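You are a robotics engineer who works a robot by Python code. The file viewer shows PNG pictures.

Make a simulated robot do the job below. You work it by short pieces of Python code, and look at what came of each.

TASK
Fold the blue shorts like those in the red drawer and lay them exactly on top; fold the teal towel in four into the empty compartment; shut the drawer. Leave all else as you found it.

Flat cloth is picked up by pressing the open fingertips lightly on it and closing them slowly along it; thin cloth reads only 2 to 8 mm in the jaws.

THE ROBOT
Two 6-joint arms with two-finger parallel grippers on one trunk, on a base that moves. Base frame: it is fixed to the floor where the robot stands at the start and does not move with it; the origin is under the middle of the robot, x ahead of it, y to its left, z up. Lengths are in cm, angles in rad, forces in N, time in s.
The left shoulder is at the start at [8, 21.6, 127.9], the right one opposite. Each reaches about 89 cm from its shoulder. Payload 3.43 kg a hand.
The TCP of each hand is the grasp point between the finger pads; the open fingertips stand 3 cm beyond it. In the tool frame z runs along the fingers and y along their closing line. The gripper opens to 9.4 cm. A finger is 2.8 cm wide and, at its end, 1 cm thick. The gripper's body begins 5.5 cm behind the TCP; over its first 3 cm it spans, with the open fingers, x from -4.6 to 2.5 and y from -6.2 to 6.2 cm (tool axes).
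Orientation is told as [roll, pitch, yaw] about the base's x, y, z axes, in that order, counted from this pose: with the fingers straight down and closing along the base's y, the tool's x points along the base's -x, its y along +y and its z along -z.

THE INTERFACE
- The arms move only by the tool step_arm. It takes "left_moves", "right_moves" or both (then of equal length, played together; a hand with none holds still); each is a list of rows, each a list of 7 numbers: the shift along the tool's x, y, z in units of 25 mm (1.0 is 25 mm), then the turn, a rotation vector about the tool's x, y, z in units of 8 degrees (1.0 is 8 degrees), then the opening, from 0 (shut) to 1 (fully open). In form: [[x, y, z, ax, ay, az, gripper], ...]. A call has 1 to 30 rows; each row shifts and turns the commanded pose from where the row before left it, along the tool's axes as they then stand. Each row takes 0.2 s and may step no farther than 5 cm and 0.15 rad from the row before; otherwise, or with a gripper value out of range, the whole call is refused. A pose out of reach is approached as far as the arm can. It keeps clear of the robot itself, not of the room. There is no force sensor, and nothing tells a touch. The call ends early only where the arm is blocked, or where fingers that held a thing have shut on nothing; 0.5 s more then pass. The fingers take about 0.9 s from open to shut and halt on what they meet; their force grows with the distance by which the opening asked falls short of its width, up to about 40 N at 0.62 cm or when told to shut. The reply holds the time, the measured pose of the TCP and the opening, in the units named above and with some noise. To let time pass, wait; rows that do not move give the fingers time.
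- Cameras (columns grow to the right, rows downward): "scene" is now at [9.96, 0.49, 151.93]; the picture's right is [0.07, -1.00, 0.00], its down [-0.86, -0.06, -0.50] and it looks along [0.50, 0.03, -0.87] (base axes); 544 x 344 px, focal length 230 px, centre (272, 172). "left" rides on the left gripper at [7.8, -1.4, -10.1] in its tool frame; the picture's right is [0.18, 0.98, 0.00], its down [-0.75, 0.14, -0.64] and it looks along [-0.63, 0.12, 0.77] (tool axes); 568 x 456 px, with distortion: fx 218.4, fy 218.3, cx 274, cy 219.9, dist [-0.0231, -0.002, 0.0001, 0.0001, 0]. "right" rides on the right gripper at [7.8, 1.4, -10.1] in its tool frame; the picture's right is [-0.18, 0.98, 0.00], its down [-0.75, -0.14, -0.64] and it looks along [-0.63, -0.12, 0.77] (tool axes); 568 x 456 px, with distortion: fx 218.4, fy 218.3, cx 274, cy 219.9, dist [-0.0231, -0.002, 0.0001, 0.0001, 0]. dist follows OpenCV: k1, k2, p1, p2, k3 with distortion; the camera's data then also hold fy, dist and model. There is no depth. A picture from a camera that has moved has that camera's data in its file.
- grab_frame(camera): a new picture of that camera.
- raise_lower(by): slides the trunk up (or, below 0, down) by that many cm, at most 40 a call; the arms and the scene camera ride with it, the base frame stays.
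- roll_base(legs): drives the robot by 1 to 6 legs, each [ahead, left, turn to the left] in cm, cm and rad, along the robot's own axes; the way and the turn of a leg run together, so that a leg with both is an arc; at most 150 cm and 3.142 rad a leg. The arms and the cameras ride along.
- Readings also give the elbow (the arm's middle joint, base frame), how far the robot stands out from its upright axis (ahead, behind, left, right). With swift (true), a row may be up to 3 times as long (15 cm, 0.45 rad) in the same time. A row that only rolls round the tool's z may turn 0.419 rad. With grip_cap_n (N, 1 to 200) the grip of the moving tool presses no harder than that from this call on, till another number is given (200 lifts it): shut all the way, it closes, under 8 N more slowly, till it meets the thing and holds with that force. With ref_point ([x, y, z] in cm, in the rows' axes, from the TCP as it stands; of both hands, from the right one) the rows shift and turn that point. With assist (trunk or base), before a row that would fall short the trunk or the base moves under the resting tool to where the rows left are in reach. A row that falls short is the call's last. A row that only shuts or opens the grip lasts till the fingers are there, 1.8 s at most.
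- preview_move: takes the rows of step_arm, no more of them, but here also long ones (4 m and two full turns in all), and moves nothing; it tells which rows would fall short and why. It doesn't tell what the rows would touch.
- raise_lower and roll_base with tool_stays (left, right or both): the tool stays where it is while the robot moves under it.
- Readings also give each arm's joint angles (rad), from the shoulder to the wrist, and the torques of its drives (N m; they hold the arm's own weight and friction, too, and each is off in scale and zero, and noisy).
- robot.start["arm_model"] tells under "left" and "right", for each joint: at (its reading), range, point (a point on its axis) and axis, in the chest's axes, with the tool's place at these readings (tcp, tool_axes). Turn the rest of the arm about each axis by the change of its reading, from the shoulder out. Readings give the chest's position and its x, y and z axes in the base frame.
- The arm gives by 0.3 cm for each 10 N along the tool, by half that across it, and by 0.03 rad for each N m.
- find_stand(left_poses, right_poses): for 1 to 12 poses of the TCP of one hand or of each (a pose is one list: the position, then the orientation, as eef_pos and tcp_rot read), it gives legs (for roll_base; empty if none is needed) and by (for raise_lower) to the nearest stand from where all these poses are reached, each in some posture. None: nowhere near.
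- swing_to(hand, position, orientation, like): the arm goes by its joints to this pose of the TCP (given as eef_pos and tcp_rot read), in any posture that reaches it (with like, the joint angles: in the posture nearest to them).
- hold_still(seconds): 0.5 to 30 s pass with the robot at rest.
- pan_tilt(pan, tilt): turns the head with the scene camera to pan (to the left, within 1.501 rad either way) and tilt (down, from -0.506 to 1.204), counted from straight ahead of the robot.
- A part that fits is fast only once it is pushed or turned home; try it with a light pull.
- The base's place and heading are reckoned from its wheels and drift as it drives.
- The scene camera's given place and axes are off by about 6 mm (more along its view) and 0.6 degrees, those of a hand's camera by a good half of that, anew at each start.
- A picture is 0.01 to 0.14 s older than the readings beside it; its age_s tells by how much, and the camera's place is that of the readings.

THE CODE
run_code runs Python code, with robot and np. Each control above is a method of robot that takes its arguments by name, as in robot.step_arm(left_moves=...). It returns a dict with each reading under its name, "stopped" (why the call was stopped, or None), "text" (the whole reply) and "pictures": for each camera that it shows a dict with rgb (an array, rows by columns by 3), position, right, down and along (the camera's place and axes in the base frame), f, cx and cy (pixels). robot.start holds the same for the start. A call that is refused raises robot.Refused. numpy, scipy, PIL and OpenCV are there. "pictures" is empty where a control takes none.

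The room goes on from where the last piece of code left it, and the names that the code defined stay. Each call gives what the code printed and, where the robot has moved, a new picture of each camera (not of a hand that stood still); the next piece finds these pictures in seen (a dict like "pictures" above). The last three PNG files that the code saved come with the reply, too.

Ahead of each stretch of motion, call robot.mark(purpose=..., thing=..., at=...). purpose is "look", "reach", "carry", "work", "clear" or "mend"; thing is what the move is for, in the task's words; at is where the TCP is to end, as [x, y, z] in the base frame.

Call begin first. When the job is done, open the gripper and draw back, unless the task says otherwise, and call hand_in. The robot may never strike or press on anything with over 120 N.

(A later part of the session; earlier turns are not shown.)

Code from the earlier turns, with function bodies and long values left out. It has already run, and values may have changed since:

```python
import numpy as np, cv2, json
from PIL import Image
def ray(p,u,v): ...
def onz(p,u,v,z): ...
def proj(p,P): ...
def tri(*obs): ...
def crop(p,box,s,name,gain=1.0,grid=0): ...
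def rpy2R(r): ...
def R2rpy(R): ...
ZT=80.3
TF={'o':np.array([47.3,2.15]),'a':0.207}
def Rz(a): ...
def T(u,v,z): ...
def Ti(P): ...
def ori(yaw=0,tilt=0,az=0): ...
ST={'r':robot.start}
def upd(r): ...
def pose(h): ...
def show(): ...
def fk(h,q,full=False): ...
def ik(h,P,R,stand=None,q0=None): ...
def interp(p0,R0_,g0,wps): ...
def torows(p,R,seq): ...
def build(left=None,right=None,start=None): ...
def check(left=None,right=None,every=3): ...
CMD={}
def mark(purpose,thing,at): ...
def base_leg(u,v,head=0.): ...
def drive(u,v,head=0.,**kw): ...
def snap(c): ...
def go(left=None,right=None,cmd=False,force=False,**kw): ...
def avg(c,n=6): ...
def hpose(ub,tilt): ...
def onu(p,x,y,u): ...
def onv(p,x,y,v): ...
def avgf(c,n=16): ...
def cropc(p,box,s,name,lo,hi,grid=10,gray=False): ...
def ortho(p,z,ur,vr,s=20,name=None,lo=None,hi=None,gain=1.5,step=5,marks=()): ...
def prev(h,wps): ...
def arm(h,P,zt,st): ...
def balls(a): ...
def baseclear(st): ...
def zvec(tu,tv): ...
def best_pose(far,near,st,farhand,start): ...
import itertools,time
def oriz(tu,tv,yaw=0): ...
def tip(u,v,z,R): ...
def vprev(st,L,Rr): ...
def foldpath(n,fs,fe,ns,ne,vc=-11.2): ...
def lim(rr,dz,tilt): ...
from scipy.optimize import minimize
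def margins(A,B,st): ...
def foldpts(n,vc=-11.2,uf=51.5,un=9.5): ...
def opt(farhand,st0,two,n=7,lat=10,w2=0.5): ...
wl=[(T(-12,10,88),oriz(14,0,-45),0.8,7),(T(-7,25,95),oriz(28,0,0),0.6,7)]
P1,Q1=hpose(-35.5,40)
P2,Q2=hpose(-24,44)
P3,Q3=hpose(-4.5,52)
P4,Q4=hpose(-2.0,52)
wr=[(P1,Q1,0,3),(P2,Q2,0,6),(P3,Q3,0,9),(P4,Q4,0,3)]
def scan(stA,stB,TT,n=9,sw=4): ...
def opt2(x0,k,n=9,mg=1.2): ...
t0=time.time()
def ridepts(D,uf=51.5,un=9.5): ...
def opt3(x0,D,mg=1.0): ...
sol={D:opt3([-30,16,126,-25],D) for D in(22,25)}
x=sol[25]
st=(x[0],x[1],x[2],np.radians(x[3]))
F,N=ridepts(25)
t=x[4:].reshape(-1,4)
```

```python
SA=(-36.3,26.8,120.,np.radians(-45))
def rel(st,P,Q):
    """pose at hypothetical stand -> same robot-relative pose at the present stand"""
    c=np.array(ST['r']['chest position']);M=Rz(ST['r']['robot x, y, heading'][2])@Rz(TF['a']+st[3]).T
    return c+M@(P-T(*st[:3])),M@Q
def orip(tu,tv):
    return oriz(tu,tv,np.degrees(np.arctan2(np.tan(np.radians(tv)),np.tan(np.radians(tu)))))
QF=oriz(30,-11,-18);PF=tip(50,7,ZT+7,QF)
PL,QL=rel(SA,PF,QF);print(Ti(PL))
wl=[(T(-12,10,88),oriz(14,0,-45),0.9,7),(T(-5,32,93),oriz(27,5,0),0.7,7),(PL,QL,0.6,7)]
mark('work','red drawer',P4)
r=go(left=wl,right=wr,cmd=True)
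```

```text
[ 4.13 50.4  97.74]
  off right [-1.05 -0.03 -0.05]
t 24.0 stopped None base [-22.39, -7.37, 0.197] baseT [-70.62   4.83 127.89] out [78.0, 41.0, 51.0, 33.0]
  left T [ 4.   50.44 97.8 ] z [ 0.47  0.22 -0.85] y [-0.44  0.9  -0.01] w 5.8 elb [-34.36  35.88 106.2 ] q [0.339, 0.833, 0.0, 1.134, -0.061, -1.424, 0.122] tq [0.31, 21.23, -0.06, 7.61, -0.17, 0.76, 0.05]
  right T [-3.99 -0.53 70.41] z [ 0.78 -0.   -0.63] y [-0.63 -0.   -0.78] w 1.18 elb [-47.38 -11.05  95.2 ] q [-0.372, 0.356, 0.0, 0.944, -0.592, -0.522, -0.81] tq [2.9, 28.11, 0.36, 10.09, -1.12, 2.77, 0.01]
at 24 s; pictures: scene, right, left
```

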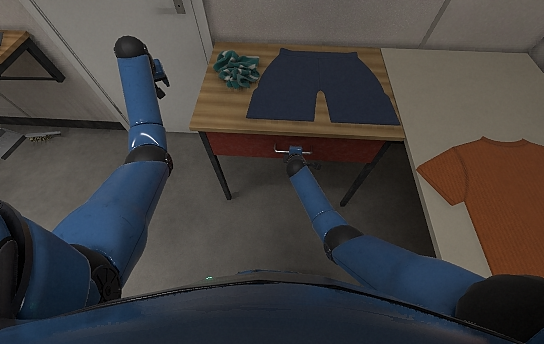

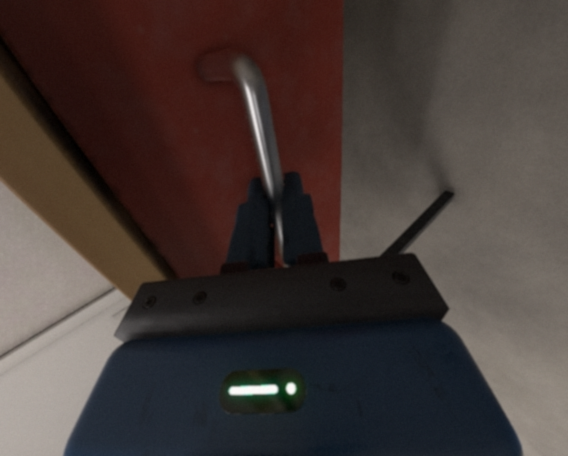

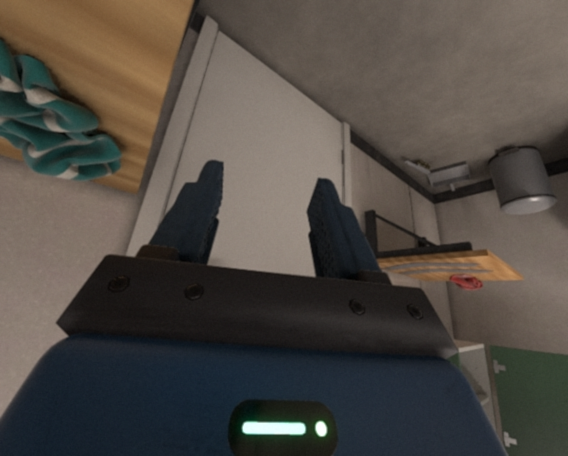

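```python
QN=oriz(20,8,22);PN=tip(9,16.5,ZT+5,QN)
PR,QR=rel(SA,PN,QN);print(Ti(PR))
Ph,Qh=hpose(-3.2,52)
wr=[(Ph,Qh,0.33,2),(Ph-5*Qh[:,2],Qh,0.4,3),(T(-17,4,86),ori(55,38,15),0.55,6),(PR,QR,0.6,7)]
check(right=wr)
mark('clear','red drawer',PR)
go(right=wr,cmd=True)
mark('reach','blue shorts',PN)
drive(SA[0],SA[1],SA[3])
```

```text
[-31.51  28.19  95.98]
right rows 18 max step 4.27 max turn 0.125
   2 [-5.46 -0.5  71.48] err 0.00 q [-0.39  0.29  1.07 -0.57 -0.57 -0.83] elb [-49.79 -11.68  94.29] wr [-21.62  -0.5   84.1 ]
   5 [-9.57  0.25 75.61] err 0.00 q [-0.43  0.16  1.41 -0.42 -0.8  -0.87] elb [-54.08 -12.97  92.77] wr [-25.08  -0.04  89.02]
   8 [-14.03   2.5   81.85] err 0.00 q [-0.47  0.11  1.72 -0.24 -1.15 -0.68] elb [-55.81 -13.38  92.34] wr [-27.52   0.7   97.18]
   11 [-19.07   7.46  87.43] err 0.00 q [-0.57  0.14  1.92 -0.12 -1.46 -0.46] elb [-55.35 -12.23  92.57] wr [-30.12   3.56 104.25]
   14 [-25.29  17.82  91.71] err 0.00 q [-0.77  0.29  1.9  -0.05 -1.74 -0.33] elb [-52.58  -7.08  94.34] wr [-32.55  12.27 110.06]
   17 [-31.51  28.19  95.98] err 0.00 q [-0.94  0.5   1.76  0.08 -1.89 -0.18] elb [-50.54  -0.31  97.85] wr [-34.6   21.41 115.08]
every row is in reach
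Traceback (most recent call last):
  File "code33", line 8, in <module>
    go(right=wr,cmd=True)
    ~~^^^^^^^^^^^^^^^^^^^
  File "code7", line 10, in go
    if 'every row is in reach' not in t: raise RuntimeError(t)
                                         ^^^^^^^^^^^^^^^^^^^^^
RuntimeError: right hand would fall short: row 18 (row 18: the arm would meet the other arm; short by 0.5 cm and 0.017 rad; the last pose is in reach with the trunk moved by 5.0 cm; with assist the robot looks for a place from which the rows are in reach)
at 24 s; pictures: scene
```

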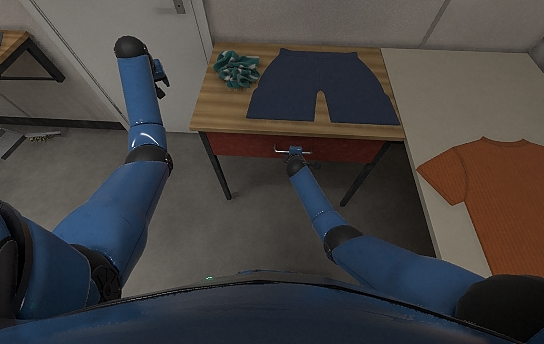

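```python
QN=oriz(20,8,22);PN=tip(8,9,ZT+5,QN)
PR,QR=rel(SA,PN,QN);print(Ti(PR))
wr=[(Ph,Qh,0.33,2),(Ph-5*Qh[:,2],Qh,0.4,3),(T(-17,4,86),ori(55,38,15),0.55,6),(PR,QR,0.6,6)]
mark('clear','red drawer',PR)
go(right=wr,cmd=True)
mark('reach','blue shorts',PN+[0,0,8])
drive(SA[0],SA[1],SA[3])
```

```text
[-26.97  22.13  95.98]
  off right [0.44 0.16 0.06]
t 28.0 stopped None base [-22.39, -7.37, 0.197] baseT [-70.14   4.83 127.88] out [78.0, 41.0, 51.0, 33.0]
  left T [ 4.37 50.44 97.54] z [ 0.47  0.22 -0.85] y [-0.44  0.9  -0.01] w 5.8 elb [-34.36  35.88 106.2 ] q [0.339, 0.833, 0.0, 1.136, -0.061, -1.424, 0.122] tq [0.19, 21.34, -0.38, 7.33, -0.09, 0.74, 0.08]
  right T [-26.54  22.29  96.04] z [ 0.15  0.33 -0.93] y [-0.91  0.41 -0.  ] w 5.49 elb [-48.46  -3.05  97.2 ] q [-0.785, 0.464, 0.0, 1.82, 0.141, -1.932, -0.302] tq [0.26, 16.79, 0.03, 6.39, 0.22, 0.49, -0.02]
t 31.0 stopped None base [6.32, 21.16, -0.573] baseT [-35.94  26.9  127.89] out [78.0, 41.0, 51.0, 36.0]
  left T [49.37  7.91 97.67] z [ 0.49 -0.16 -0.85] y [ 0.3   0.95 -0.01] w 5.8 elb [ 11.54  24.3  106.2 ] q [0.339, 0.833, 0.0, 1.136, -0.061, -1.424, 0.122] tq [0.67, 20.6, -0.05, 7.49, -0.08, 0.81, 0.02]
  right T [ 7.59  9.09 96.08] z [ 0.34  0.13 -0.93] y [-0.38  0.93 -0.  ] w 5.49 elb [-25.7    6.06  97.1 ] q [-0.785, 0.464, 0.0, 1.82, 0.141, -1.932, -0.304] tq [-0.18, 16.96, 0.07, 6.42, 0.07, 0.45, 0.03]
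at 31 s; pictures: scene, right, left
```

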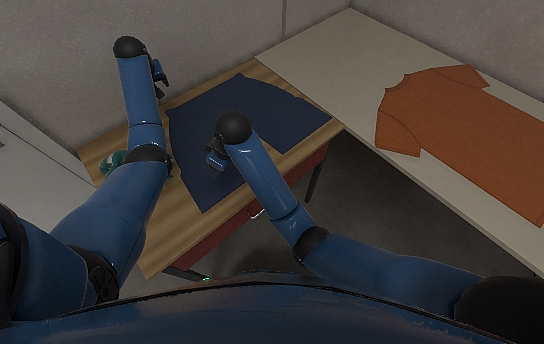

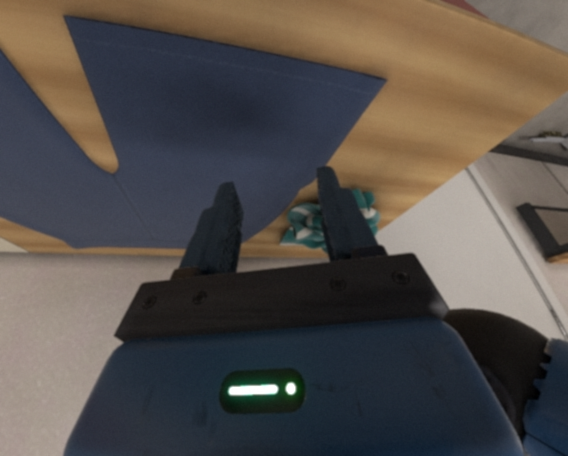

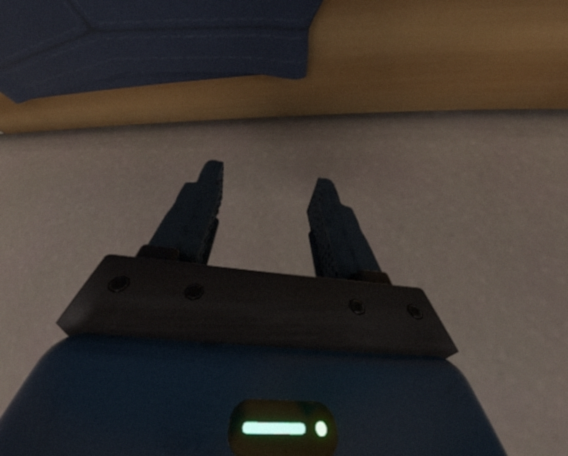

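```python
La,Ra,Sa=avgf('left',4),avgf('right',4),avgf('scene',4)
mark('reach','blue shorts',pose('left')[0]-[0,0,7.9])
upd(robot.raise_lower(by=-7.9));CMD.clear();show()
Lb,Rb,Sb=avgf('left',4),avgf('right',4),avgf('scene',4)
a=ortho(La,80.4,(35,63),(-20,20),18,gain=1.8);b=ortho(Lb,80.4,(35,63),(-20,20),18,gain=1.8)
Image.fromarray(np.hstack([a,b])).save('a.png')
a=ortho(Ra,80.4,(-3,32),(-15,26),18);b=ortho(Rb,80.4,(-3,32),(-15,26),18)
Image.fromarray(np.hstack([a,b])).save('b.png')
ortho(Sb,80.4,(-5,63),(-48,46),12,'c.png')
```

```text
t 32.5 stopped None base [7.01, 21.25, -0.565] baseT [-35.74  26.91 120.02] out [78.0, 41.0, 51.0, 36.0]
  left T [49.51  7.89 89.73] z [ 0.49 -0.16 -0.85] y [ 0.3   0.95 -0.01] w 5.8 elb [11.54 24.3  98.4 ] q [0.339, 0.833, 0.0, 1.138, -0.061, -1.426, 0.122] tq [0.38, 20.36, -0.22, 7.23, -0.12, 0.84, 0.06]
  right T [ 7.8   9.09 88.19] z [ 0.34  0.14 -0.93] y [-0.38  0.93 -0.  ] w 5.49 elb [-25.6    6.04  89.3 ] q [-0.785, 0.464, 0.0, 1.82, 0.141, -1.93, -0.304] tq [0.39, 17.1, 0.2, 6.45, 0.21, 0.42, -0.02]
at 32 s; pictures: scene, right, left, a.png, b.png, c.png
```

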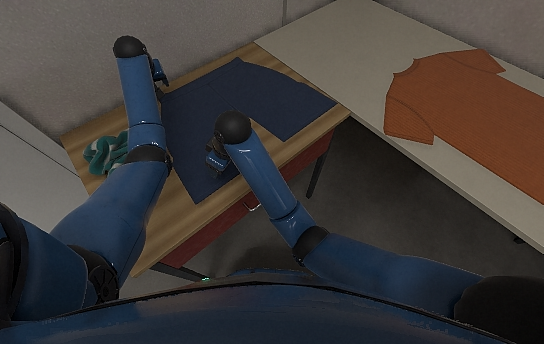

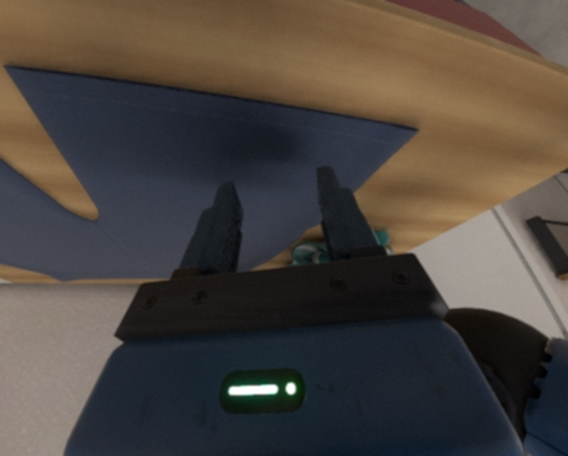

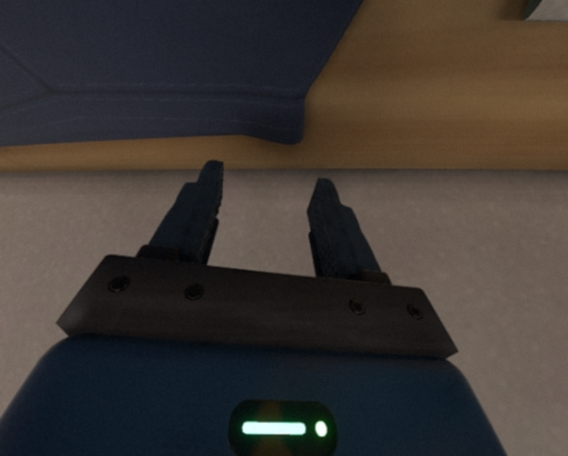

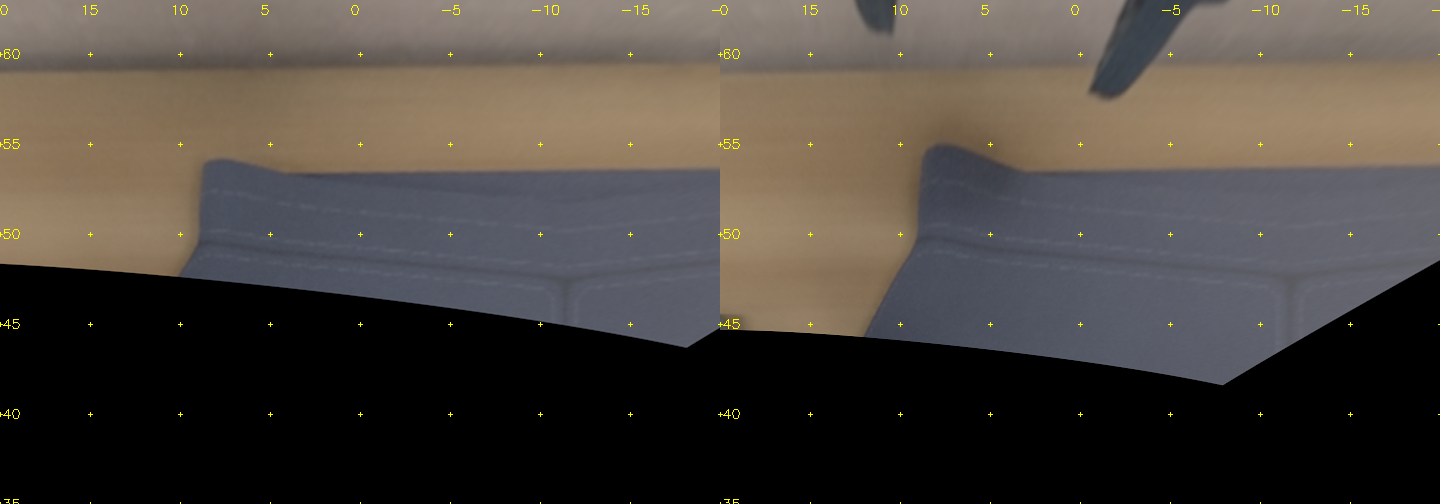

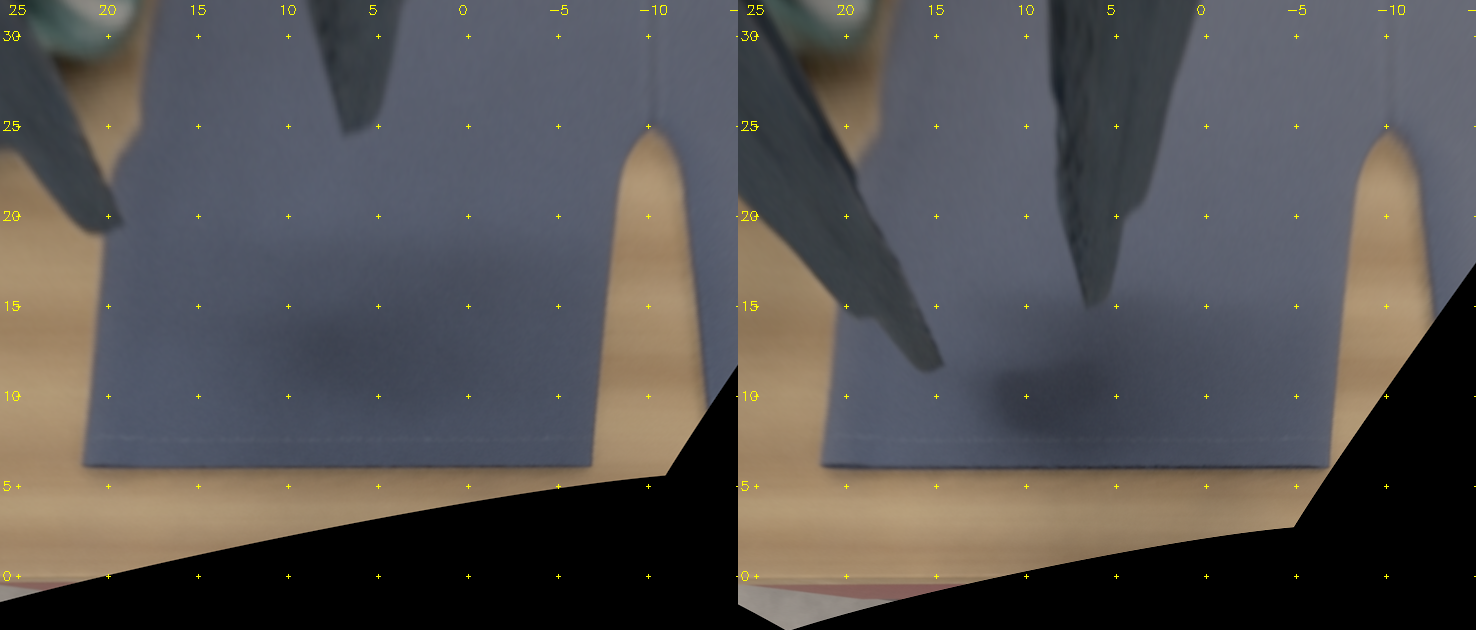

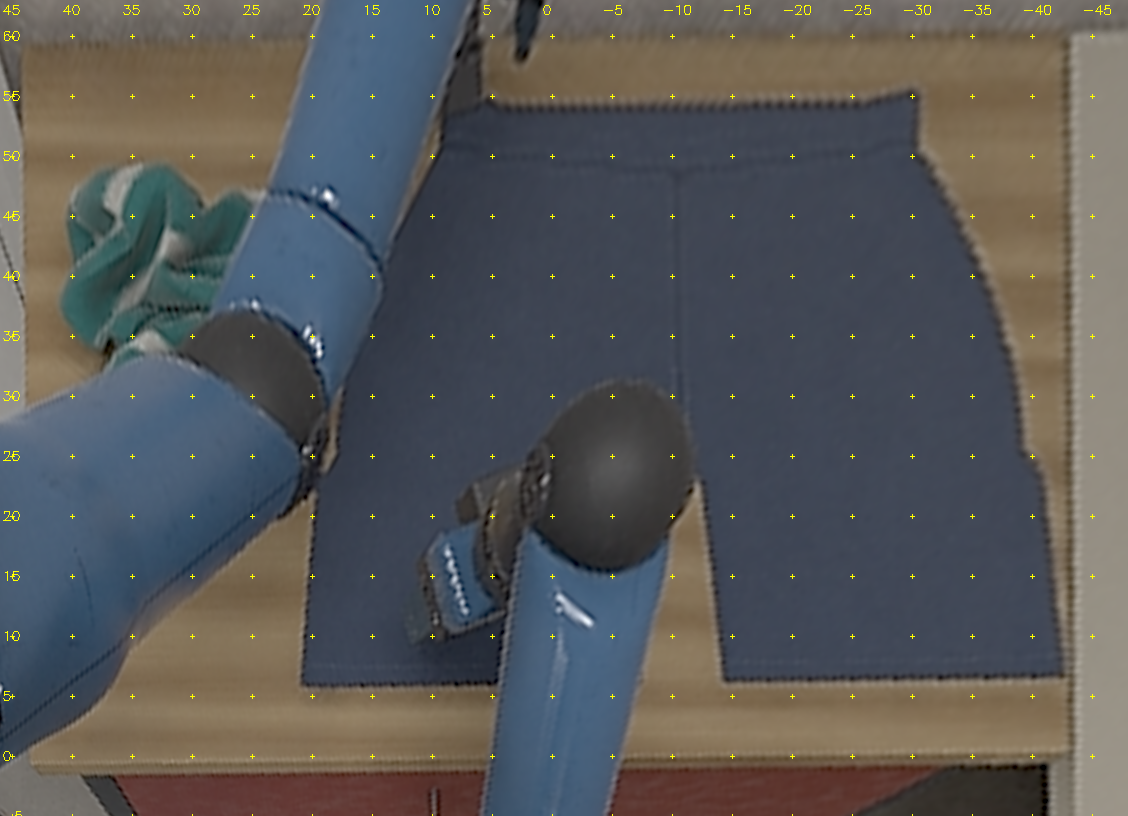

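```python
def yT(Q): return (Rz(-TF['a'])@Q)[:,1]
def low(Q,w=0.9): return w*abs(Q[2,0])
QF0=orip(21,-7);QN0=orip(10,4)
OP=4.6;g0=OP/9.4
f_out=np.array([50.6,7.4]);n_out=np.array([8.2,19.3])   # inner face of the outer finger
f_c=f_out-yT(QF0)[:2]*OP/2;n_c=n_out-yT(QN0)[:2]*OP/2
f_p=f_out-yT(QF0)[:2]*(OP-0.4);n_p=n_out-yT(QN0)[:2]*(OP-0.4)
print(f_c,f_p,n_c,n_p,yT(QF0),yT(QN0))
Z=80.4
def W(u,v,h,Q,g,n): return (tip(u,v,Z+h+low(Q),Q),Q,g,n)
wl=[W(*f_c,2.5,QF0,g0,4),W(*f_c,0,QF0,g0,2),W(*f_p,0,QF0,0,2),W(f_p[0],2.2,2.5,oriz(24,-8,-18),0,2),W(f_p[0],0.3,5.5,oriz(27,-8,-16),0,2),W(f_p[0],-1.5,8,oriz(30,-9,-14),0,2),W(f_p[0],-3.5,5,oriz(31,-9,-14),0,3),W(f_p[0],-4.9,1.5,oriz(31,-9,-14),0,3)]
wr=[W(*n_c,2,oriz(14,6,22),g0,4),W(*n_c,0,QN0,g0,2),W(*n_p,0,QN0,0,2),W(n_p[0],13.3,3.5,oriz(18,9,18),0,2),W(n_p[0],8,9,oriz(26,11,12),0,2),W(n_p[0],1,13,oriz(32,12,5),0,2),W(n_p[0],-9,9,oriz(26,14,-5),0,3),W(n_p[0],-16.5,1.5,oriz(15,20,-15),0,3)]
check(left=wl,right=wr,every=2)
```

```text
[49.9   5.21] [49.32  3.4 ] [ 9.05 17.16] [ 9.75 15.4 ] [0.3  0.95 0.  ] [-0.37  0.93 -0.  ]
left rows 20 max step 1.77 max turn 0.041
   1 [49.17  6.72 87.87] err 0.00 q [ 0.32  0.88  1.   -0.06 -1.43  0.14] elb [12.3  23.36 99.88] wr [ 40.45   9.58 106.2 ]
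   3 [48.83  5.55 86.02] err 0.00 q [ 0.3   0.95  0.84 -0.06 -1.41  0.16] elb [ 13.2   22.35 101.91] wr [ 41.54   7.88 105.03]
   5 [48.83  5.55 83.52] err 0.00 q [ 0.3   0.94  0.77 -0.06 -1.34  0.17] elb [ 13.07  22.41 101.67] wr [ 41.54   7.88 102.53]
   7 [48.25  3.74 83.52] err 0.00 q [ 0.27  0.96  0.74 -0.07 -1.32  0.2 ] elb [ 12.92  21.44 102.24] wr [ 40.96   6.07 102.53]
   9 [48.11  2.58 86.  ] err 0.00 q [ 0.25  0.94  0.84 -0.09 -1.35  0.21] elb [ 12.26  21.06 101.55] wr [ 39.84   5.19 104.57]
   11 [47.97  0.67 88.97] err 0.00 q [ 0.22  0.95  0.89 -0.14 -1.38  0.27] elb [ 11.95  19.93 102.09] wr [ 38.74   3.22 107.09]
   13 [47.83 -1.09 91.44] err 0.00 q [ 0.19  0.97  0.93 -0.17 -1.38  0.33] elb [ 11.63  19.03 102.49] wr [ 37.68   1.69 109.02]
   15 [47.8  -2.43 89.43] err 0.00 q [ 0.17  0.98  0.84 -0.19 -1.3   0.36] elb [ 11.4   18.41 102.78] wr [ 37.45   0.34 106.9 ]
   17 [47.79 -3.56 87.26] err 0.00 q [ 0.15  0.99  0.73 -0.2  -1.21  0.4 ] elb [ 11.38  17.82 103.4 ] wr [ 37.33  -0.81 104.67]
   19 [47.79 -4.5  84.92] err 0.00 q [ 0.14  1.03  0.58 -0.22 -1.1   0.44] elb [ 11.64  17.15 104.63] wr [ 37.33  -1.74 102.33]
right rows 20 max step 4.02 max turn 0.11
   1 [ 8.06 12.97 86.86] err 0.00 q [-0.87  0.49  1.75  0.1  -1.93 -0.24] elb [-25.07   7.89  89.7 ] wr [  2.11  10.55 106.33]
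   3 [ 8.33 16.86 85.53] err 0.00 q [-0.96  0.52  1.66  0.06 -1.92 -0.18] elb [-24.4    9.71  90.33] wr [  3.39  14.78 105.32]
   5 [ 8.53 16.96 83.52] err 0.00 q [-0.97  0.54  1.56  0.04 -1.92 -0.17] elb [-23.78  10.03  90.82] wr [  4.97  15.55 103.65]
   7 [ 9.23 15.19 83.52] err 0.00 q [-0.93  0.55  1.54  0.04 -1.91 -0.21] elb [-23.36   9.29  91.04] wr [  5.67  13.78 103.65]
   9 [ 8.83 12.85 87.02] err 0.00 q [-0.86  0.49  1.73  0.13 -1.9  -0.18] elb [-24.78   7.58  89.88] wr [  2.56   9.8  106.3 ]
   11 [ 8.45  7.48 92.47] err 0.00 q [-0.73  0.49  1.9   0.21 -1.94 -0.15] elb [-24.72   5.03  89.89] wr [ -0.4    3.96 110.62]
   13 [ 8.18  0.47 96.39] err 0.00 q [-0.57  0.52  1.96  0.31 -1.96 -0.14] elb [-24.26   1.47  90.53] wr [ -2.51  -3.16 113.5 ]
   15 [ 8.37 -6.28 93.74] err 0.00 q [-0.42  0.56  1.82  0.39 -1.95 -0.15] elb [-24.25  -1.83  91.23] wr [ -1.04 -10.44 111.46]
   17 [  8.65 -12.27  89.87] err 0.00 q [-0.31  0.62  1.58  0.43 -1.93 -0.16] elb [-23.76  -4.88  92.6 ] wr [  1.15 -17.45 108.22]
   19 [  9.02 -17.5   84.78] err 0.00 q [-0.22  0.72  1.22  0.44 -1.88 -0.17] elb [-22.34  -8.1   95.34] wr [  4.01 -24.29 103.46]
every row is in reach
at 32 s; pictures: scene
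```

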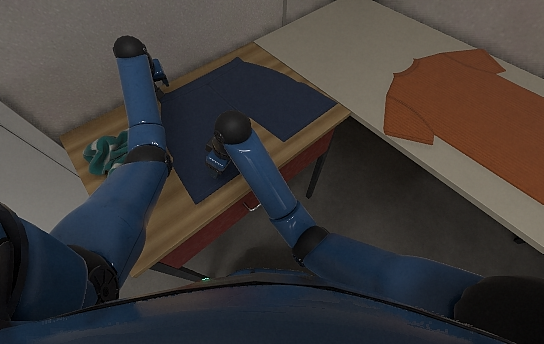

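```python
mark('reach','blue shorts',W(*f_c,0,QF0,g0,1)[0])
go(left=[W(*f_c,2.8,QF0,g0,4),W(*f_c,0.9,QF0,g0,2)],right=[W(*n_c,2.2,oriz(14,6,22),g0,4),W(*n_c,0.9,QN0,g0,2)])
Lc,Rc=avgf('left',2),avgf('right',2)
def touchinfo():
    for h in CMD:
        p,R=pose(h);print('   ',h,'lag',(Ti(p)-Ti(CMD[h][0])).round(2),'tip z %.2f'%(p[2]+3*R[2,2]-low(R)),'tq',ST['r'][h+'_joint torques'][1],ST['r'][h+'_joint torques'][3],ST['r'][h+'_joint torques'][5])
touchinfo()
go(left=[W(*f_c,0.0,QF0,g0,2)],right=[W(*n_c,0.0,QN0,g0,2)],cmd=True)
touchinfo()
```

```text
off left [-0.27  0.27  0.23]
t 34.9 stopped None base [7.0, 21.25, -0.565] baseT [-35.74  26.9  120.03] out [78.0, 41.0, 48.0, 36.0]
  left T [48.56  5.82 84.65] z [ 0.36 -0.11 -0.93] y [0.3  0.95 0.  ] w 4.59 elb [ 12.72  22.62 101.  ] q [0.305, 0.92, 0.0, 0.85, -0.061, -1.386, 0.162] tq [0.73, 21.73, 0.14, 7.55, -0.1, 0.58, -0.01]
  right T [ 8.42 16.95 84.38] z [ 0.18  0.07 -0.98] y [-0.37  0.93 -0.  ] w 4.59 elb [-23.62  10.12  90.9 ] q [-0.967, 0.543, 0.0, 1.583, 0.035, -1.937, -0.168] tq [-0.17, 18.85, 0.02, 6.44, 0.04, 0.21, 0.0]
    left lag [-0.27  0.27  0.23] tip z 81.53 tq 21.73 7.55 0.58
    right lag [-0.1  -0.01 -0.04] tip z 81.26 tq 18.85 6.44 0.21
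  off left [-0.27  0.31  0.28]
t 35.8 stopped None base [7.0, 21.25, -0.565] baseT [-35.74  26.9  120.03] out [78.0, 41.0, 48.0, 36.0]
  left T [48.56  5.86 83.8 ] z [ 0.36 -0.11 -0.93] y [0.3  0.95 0.  ] w 4.59 elb [ 12.72  22.62 100.9 ] q [0.307, 0.915, 0.0, 0.831, -0.063, -1.363, 0.162] tq [0.16, 22.0, 0.02, 7.43, -0.05, 0.63, 0.04]
  right T [ 8.47 16.94 83.49] z [ 0.18  0.07 -0.98] y [-0.37  0.93 -0.  ] w 4.59 elb [-23.86   9.97  90.7 ] q [-0.967, 0.534, 0.0, 1.567, 0.035, -1.915, -0.169] tq [0.11, 18.36, 0.14, 6.44, 0.03, 0.19, -0.01]
    left lag [-0.27  0.31  0.28] tip z 80.68 tq 22.0 7.43 0.63
    right lag [-0.06 -0.02 -0.03] tip z 80.37 tq 18.36 6.44 0.19
at 36 s; pictures: scene, right, left
```

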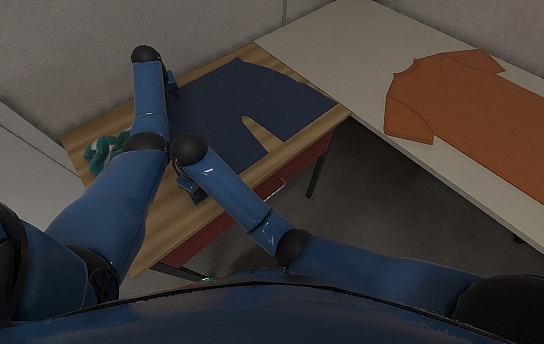

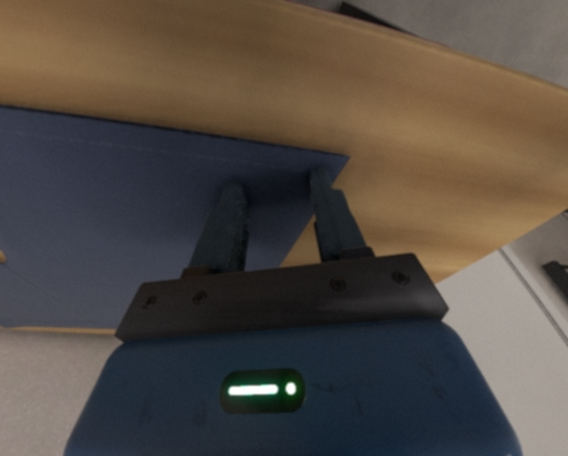

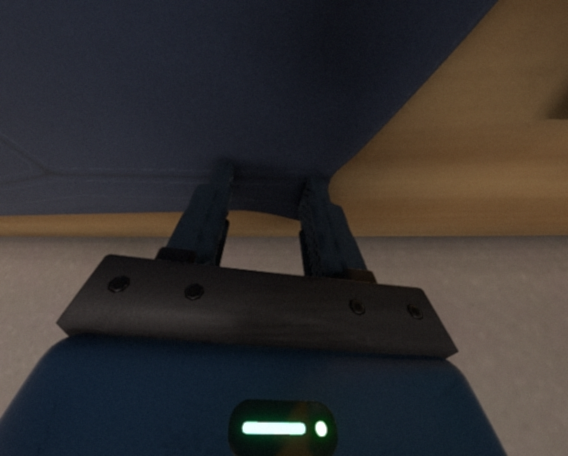

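```python
def rebase(*hs):
    for h in hs: CMD[h]=pose(h)
rebase('left','right')
go(left=[W(*f_c,-0.4,QF0,g0,2)],right=[W(*n_c,-0.4,QN0,g0,2)],cmd=True)
touchinfo()
```

```text
off left [-0.08 -0.02  0.44]
  off right [-0.06 -0.02  0.26]
t 36.6 stopped None base [7.0, 21.25, -0.565] baseT [-35.91  26.94 120.05] out [79.0, 41.0, 48.0, 36.0]
  left T [48.75  5.53 83.56] z [ 0.35 -0.11 -0.93] y [0.3  0.95 0.  ] w 4.59 elb [ 13.17  22.32 101.9 ] q [0.302, 0.946, 0.0, 0.761, -0.068, -1.333, 0.169] tq [-0.1, 19.22, -0.31, 5.42, 0.08, 0.82, 0.04]
  right T [ 8.47 16.94 83.38] z [ 0.18  0.08 -0.98] y [-0.37  0.93  0.  ] w 4.59 elb [-23.86   9.97  90.8 ] q [-0.962, 0.536, 0.0, 1.559, 0.044, -1.908, -0.178] tq [-1.08, 16.05, 0.06, 4.84, 0.22, -0.16, -0.02]
    left lag [-0.08 -0.02  0.44] tip z 80.44 tq 19.22 5.42 0.82
    right lag [-0.06 -0.02  0.26] tip z 80.26 tq 16.05 4.84 -0.16
at 37 s; pictures: scene
```

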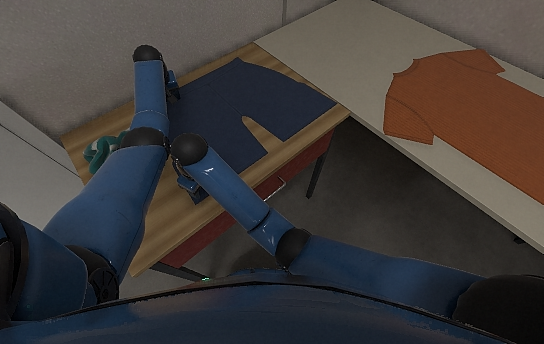

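```python
mark('work','blue shorts',W(*f_p,0,QF0,0,1)[0])
go(left=[W(*f_c,-0.4,QF0,g0*0.86,1),W(*f_p,-0.4,QF0,0,7),W(*f_p,-0.4,QF0,0,1)],right=[W(*n_c,-0.4,QN0,g0*0.86,1),W(*n_p,-0.4,QN0,0,7),W(*n_p,-0.4,QN0,0,1)],cmd=True)
touchinfo()
Ld,Rd=avgf('left',3),avgf('right',3)
crop(Ld,(150,60,420,290),4,'a.png',2.0,20);crop(Rd,(150,60,420,290),4,'b.png',1.6,20)
```

```text
off left [0.02 0.02 0.47]
  off right [-0.05  0.21  0.29]
t 39.1 stopped None base [7.0, 21.25, -0.565] baseT [-35.9   26.98 120.03] out [79.0, 41.0, 47.0, 36.0]
  left T [48.27  3.76 83.59] z [ 0.36 -0.11 -0.93] y [0.3  0.95 0.01] w 0.62 elb [ 13.06  21.32 102.5 ] q [0.272, 0.967, 0.0, 0.719, -0.082, -1.312, 0.201] tq [-1.59, 17.72, -0.44, 5.07, 0.42, 0.23, 0.08]
  right T [ 9.18 15.4  83.41] z [ 0.17  0.07 -0.98] y [-0.37  0.93  0.  ] w 0.5 elb [-23.4    9.26  91.  ] q [-0.93, 0.548, 0.0, 1.539, 0.051, -1.902, -0.202] tq [0.89, 15.46, -0.09, 4.57, -0.44, -0.09, 0.01]
    left lag [0.02 0.02 0.47] tip z 80.47 tq 17.72 5.07 0.23
    right lag [-0.05  0.21  0.29] tip z 80.29 tq 15.46 4.57 -0.09
at 39 s; pictures: scene, right, left, a.png, b.png
```

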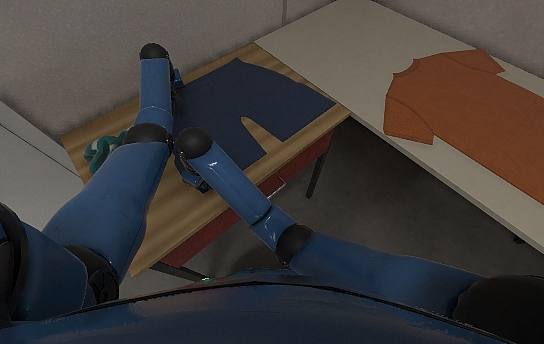

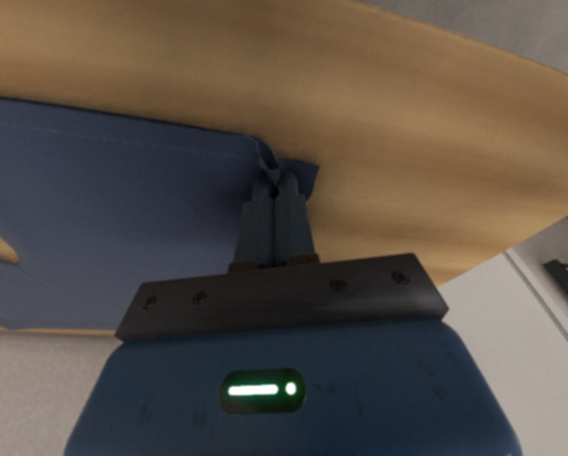

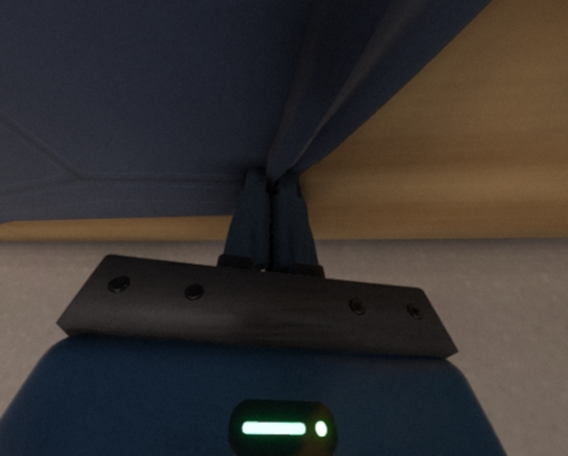

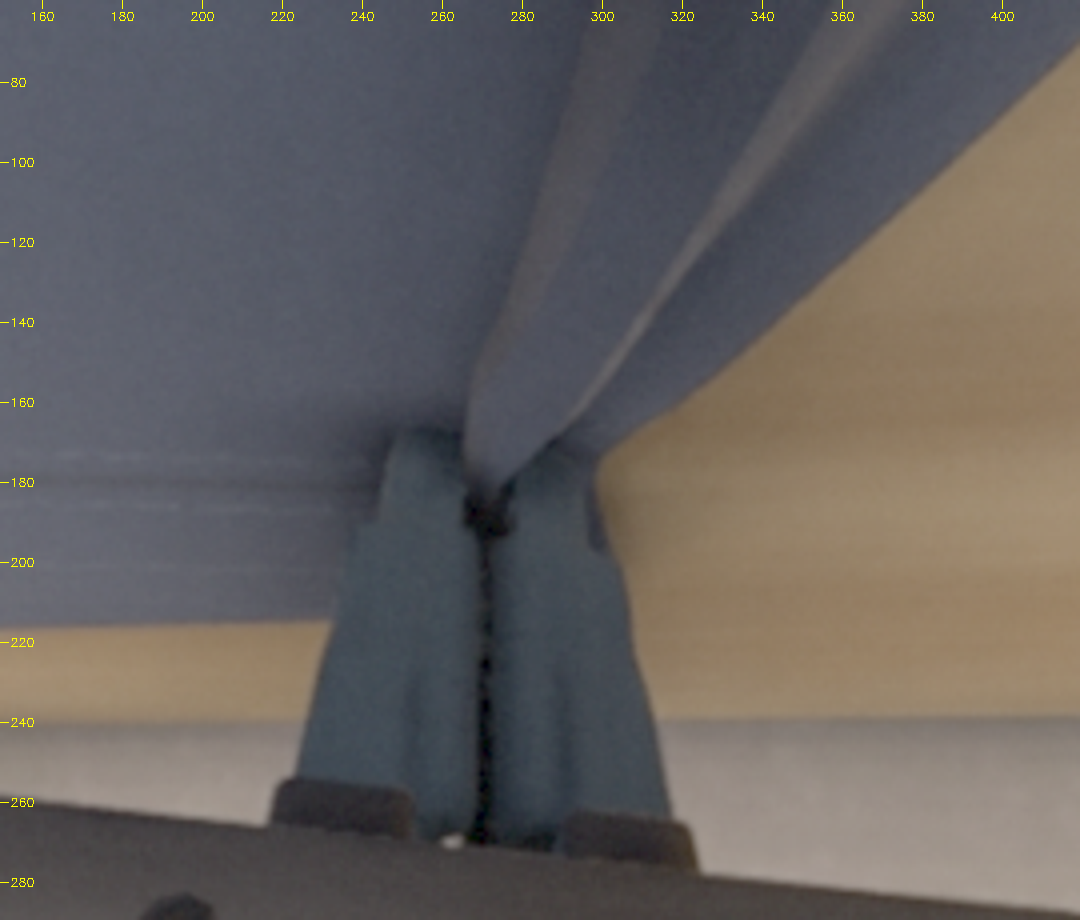

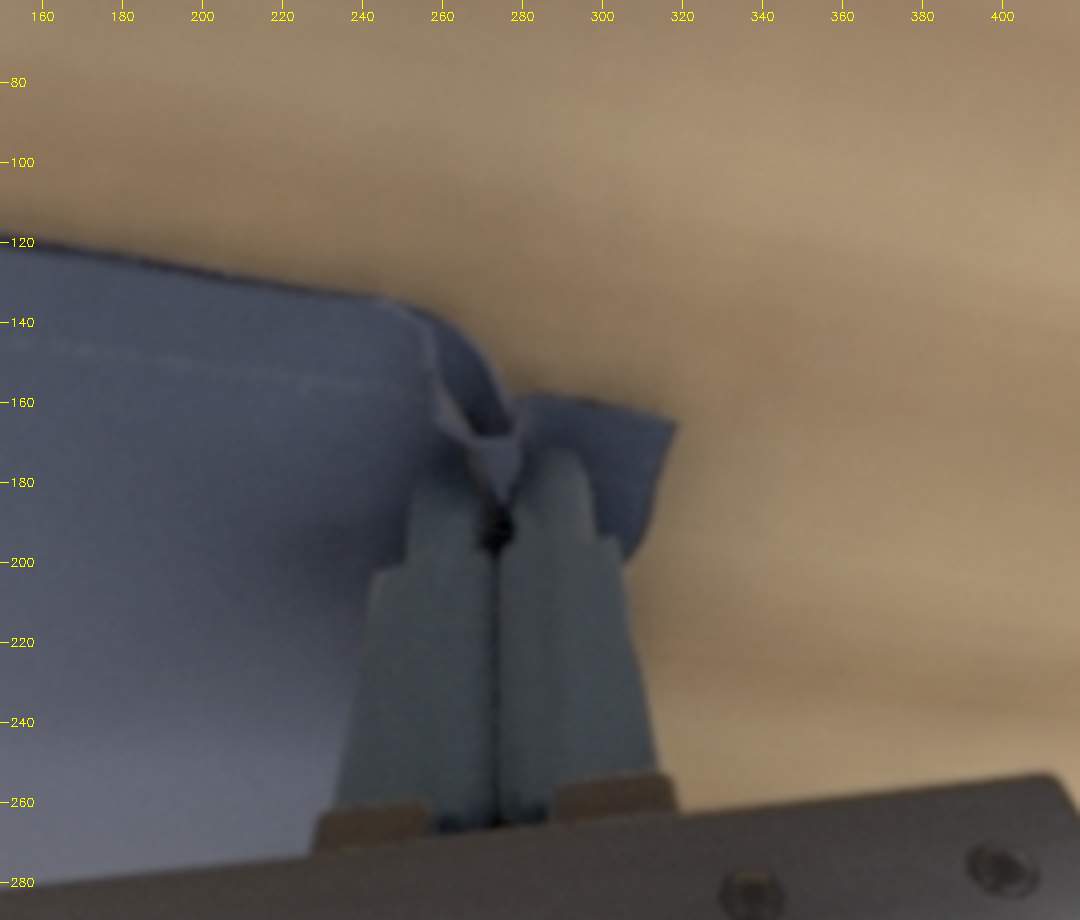

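```python
wl=[W(f_p[0],2.4,2.5,oriz(24,-8,-18),0,3),W(f_p[0],0.5,5.5,oriz(27,-8,-16),0,3),W(f_p[0],-1.5,8,oriz(30,-9,-14),0,3)]
wr=[W(n_p[0],13.8,3.5,oriz(18,9,18),0,3),W(n_p[0],8,9,oriz(26,11,12),0,3),W(n_p[0],1,13,oriz(32,12,5),0,3)]
mark('work','blue shorts',wl[-1][0])
go(left=wl,right=wr,cmd=True)
Se=avgf('scene',4);crop(Se,(120,30,360,240),5,'a.png',1.8,20)
```

```text
t 42.2 stopped None base [7.0, 21.25, -0.565] baseT [-35.72  26.9  120.02] out [82.0, 41.0, 42.0, 36.0]
  left T [47.86 -1.16 91.37] z [ 0.5  -0.14 -0.86] y [ 0.25  0.97 -0.01] w 0.48 elb [ 11.65  18.96 102.5 ] q [0.188, 0.967, 0.0, 0.923, -0.168, -1.377, 0.326] tq [0.4, 22.62, -0.17, 7.54, -0.25, 0.96, 0.02]
  right T [ 8.17  0.41 96.4 ] z [ 0.52  0.18 -0.84] y [-0.16  0.98  0.11] w 0.45 elb [-24.24   1.36  90.6 ] q [-0.564, 0.527, 0.0, 1.963, 0.314, -1.96, -0.143] tq [-0.13, 17.36, 0.02, 5.54, 0.25, 0.58, 0.01]
at 42 s; pictures: scene, right, left, a.png
```

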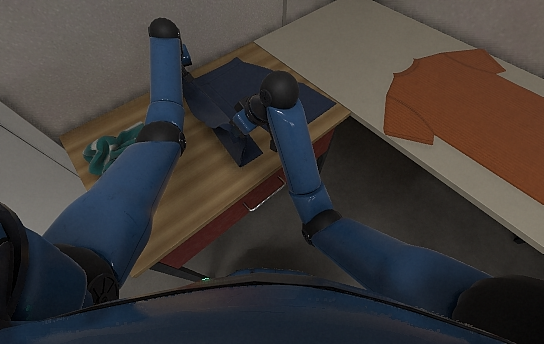

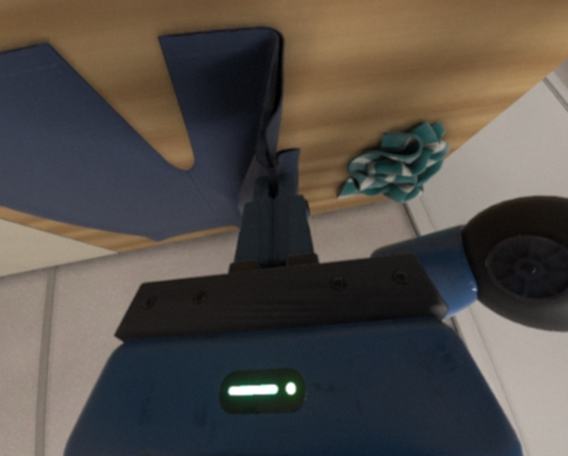

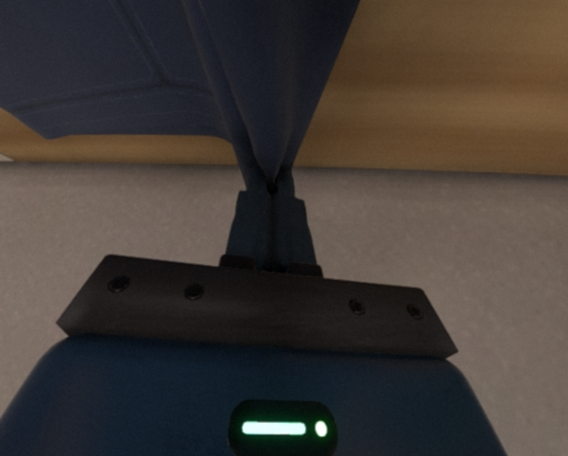

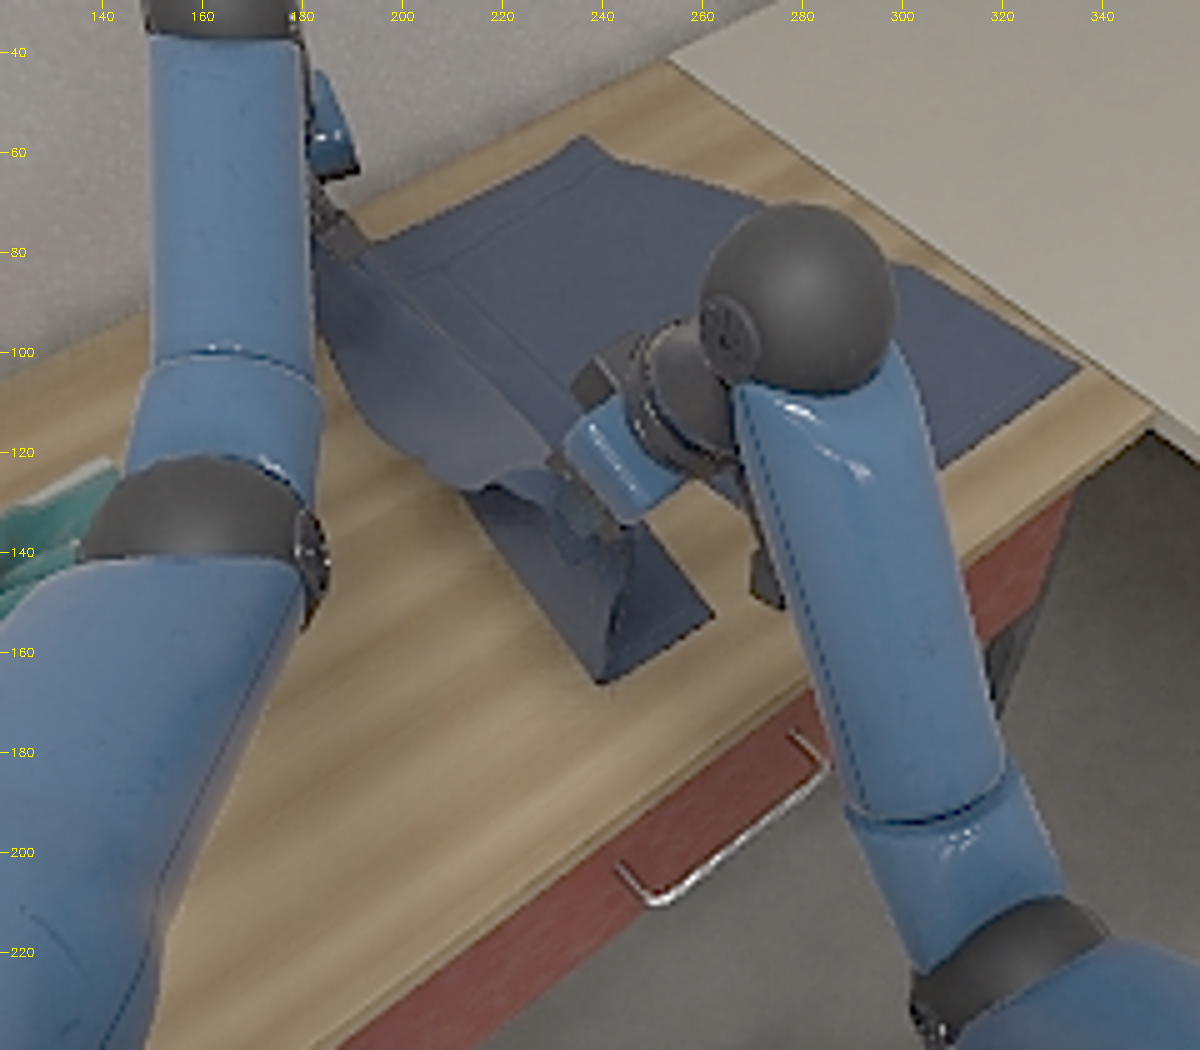

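```python
def ride(du,dv,dh=0.,**kw):
    h=ST['r']['robot x, y, heading'][2]
    d=Rz(-(h+dh/2))@Rz(TF['a'])@np.array([du,dv,0.])/np.sinc(dh/2/np.pi)
    r=upd(robot.roll_base(legs=[[float(d[0]),float(d[1]),float(dh)]],**kw))
    if r['stopped']: print(r['text'][:300])
    upd(robot.grab_frame(camera='scene'));rebase('left','right');show();return r
mark('work','blue shorts',pose('left')[0]+Rz(TF['a'])@[0,-19,0])
ride(0,-19)
Sf,Lf,Rf=avgf('scene',4),avgf('left',3),avgf('right',3)
crop(Sf,(100,20,340,230),5,'a.png',1.8,20)
ortho(Sf,80.5,(-5,63),(-48,46),12,'c.png')
a=ortho(Lf,80.5,(35,63),(-40,0),18,gain=1.8);b=ortho(Rf,80.5,(-2,26),(-45,-5),18)
Image.fromarray(np.hstack([a,b])).save('b.png')
```

```text
t 44.6 stopped None base [10.73, 2.98, -0.564] baseT [-35.44   8.22 120.03] out [82.0, 39.0, 42.0, 37.0]
  left T [ 48.21 -19.74  91.44] z [ 0.5  -0.13 -0.86] y [ 0.25  0.97 -0.01] w 0.48 elb [ 11.99   0.19 102.5 ] q [0.188, 0.967, 0.0, 0.923, -0.166, -1.377, 0.326] tq [0.28, 22.52, -0.32, 7.93, -0.15, 1.01, 0.03]
  right T [  8.55 -18.24  96.4 ] z [ 0.52  0.18 -0.84] y [-0.16  0.98  0.11] w 0.45 elb [-23.89 -17.41  90.6 ] q [-0.564, 0.527, 0.0, 1.96, 0.314, -1.958, -0.145] tq [-0.24, 17.34, 0.25, 5.78, 0.14, 0.56, -0.01]
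at 45 s; pictures: scene, right, left, a.png, c.png, b.png
```

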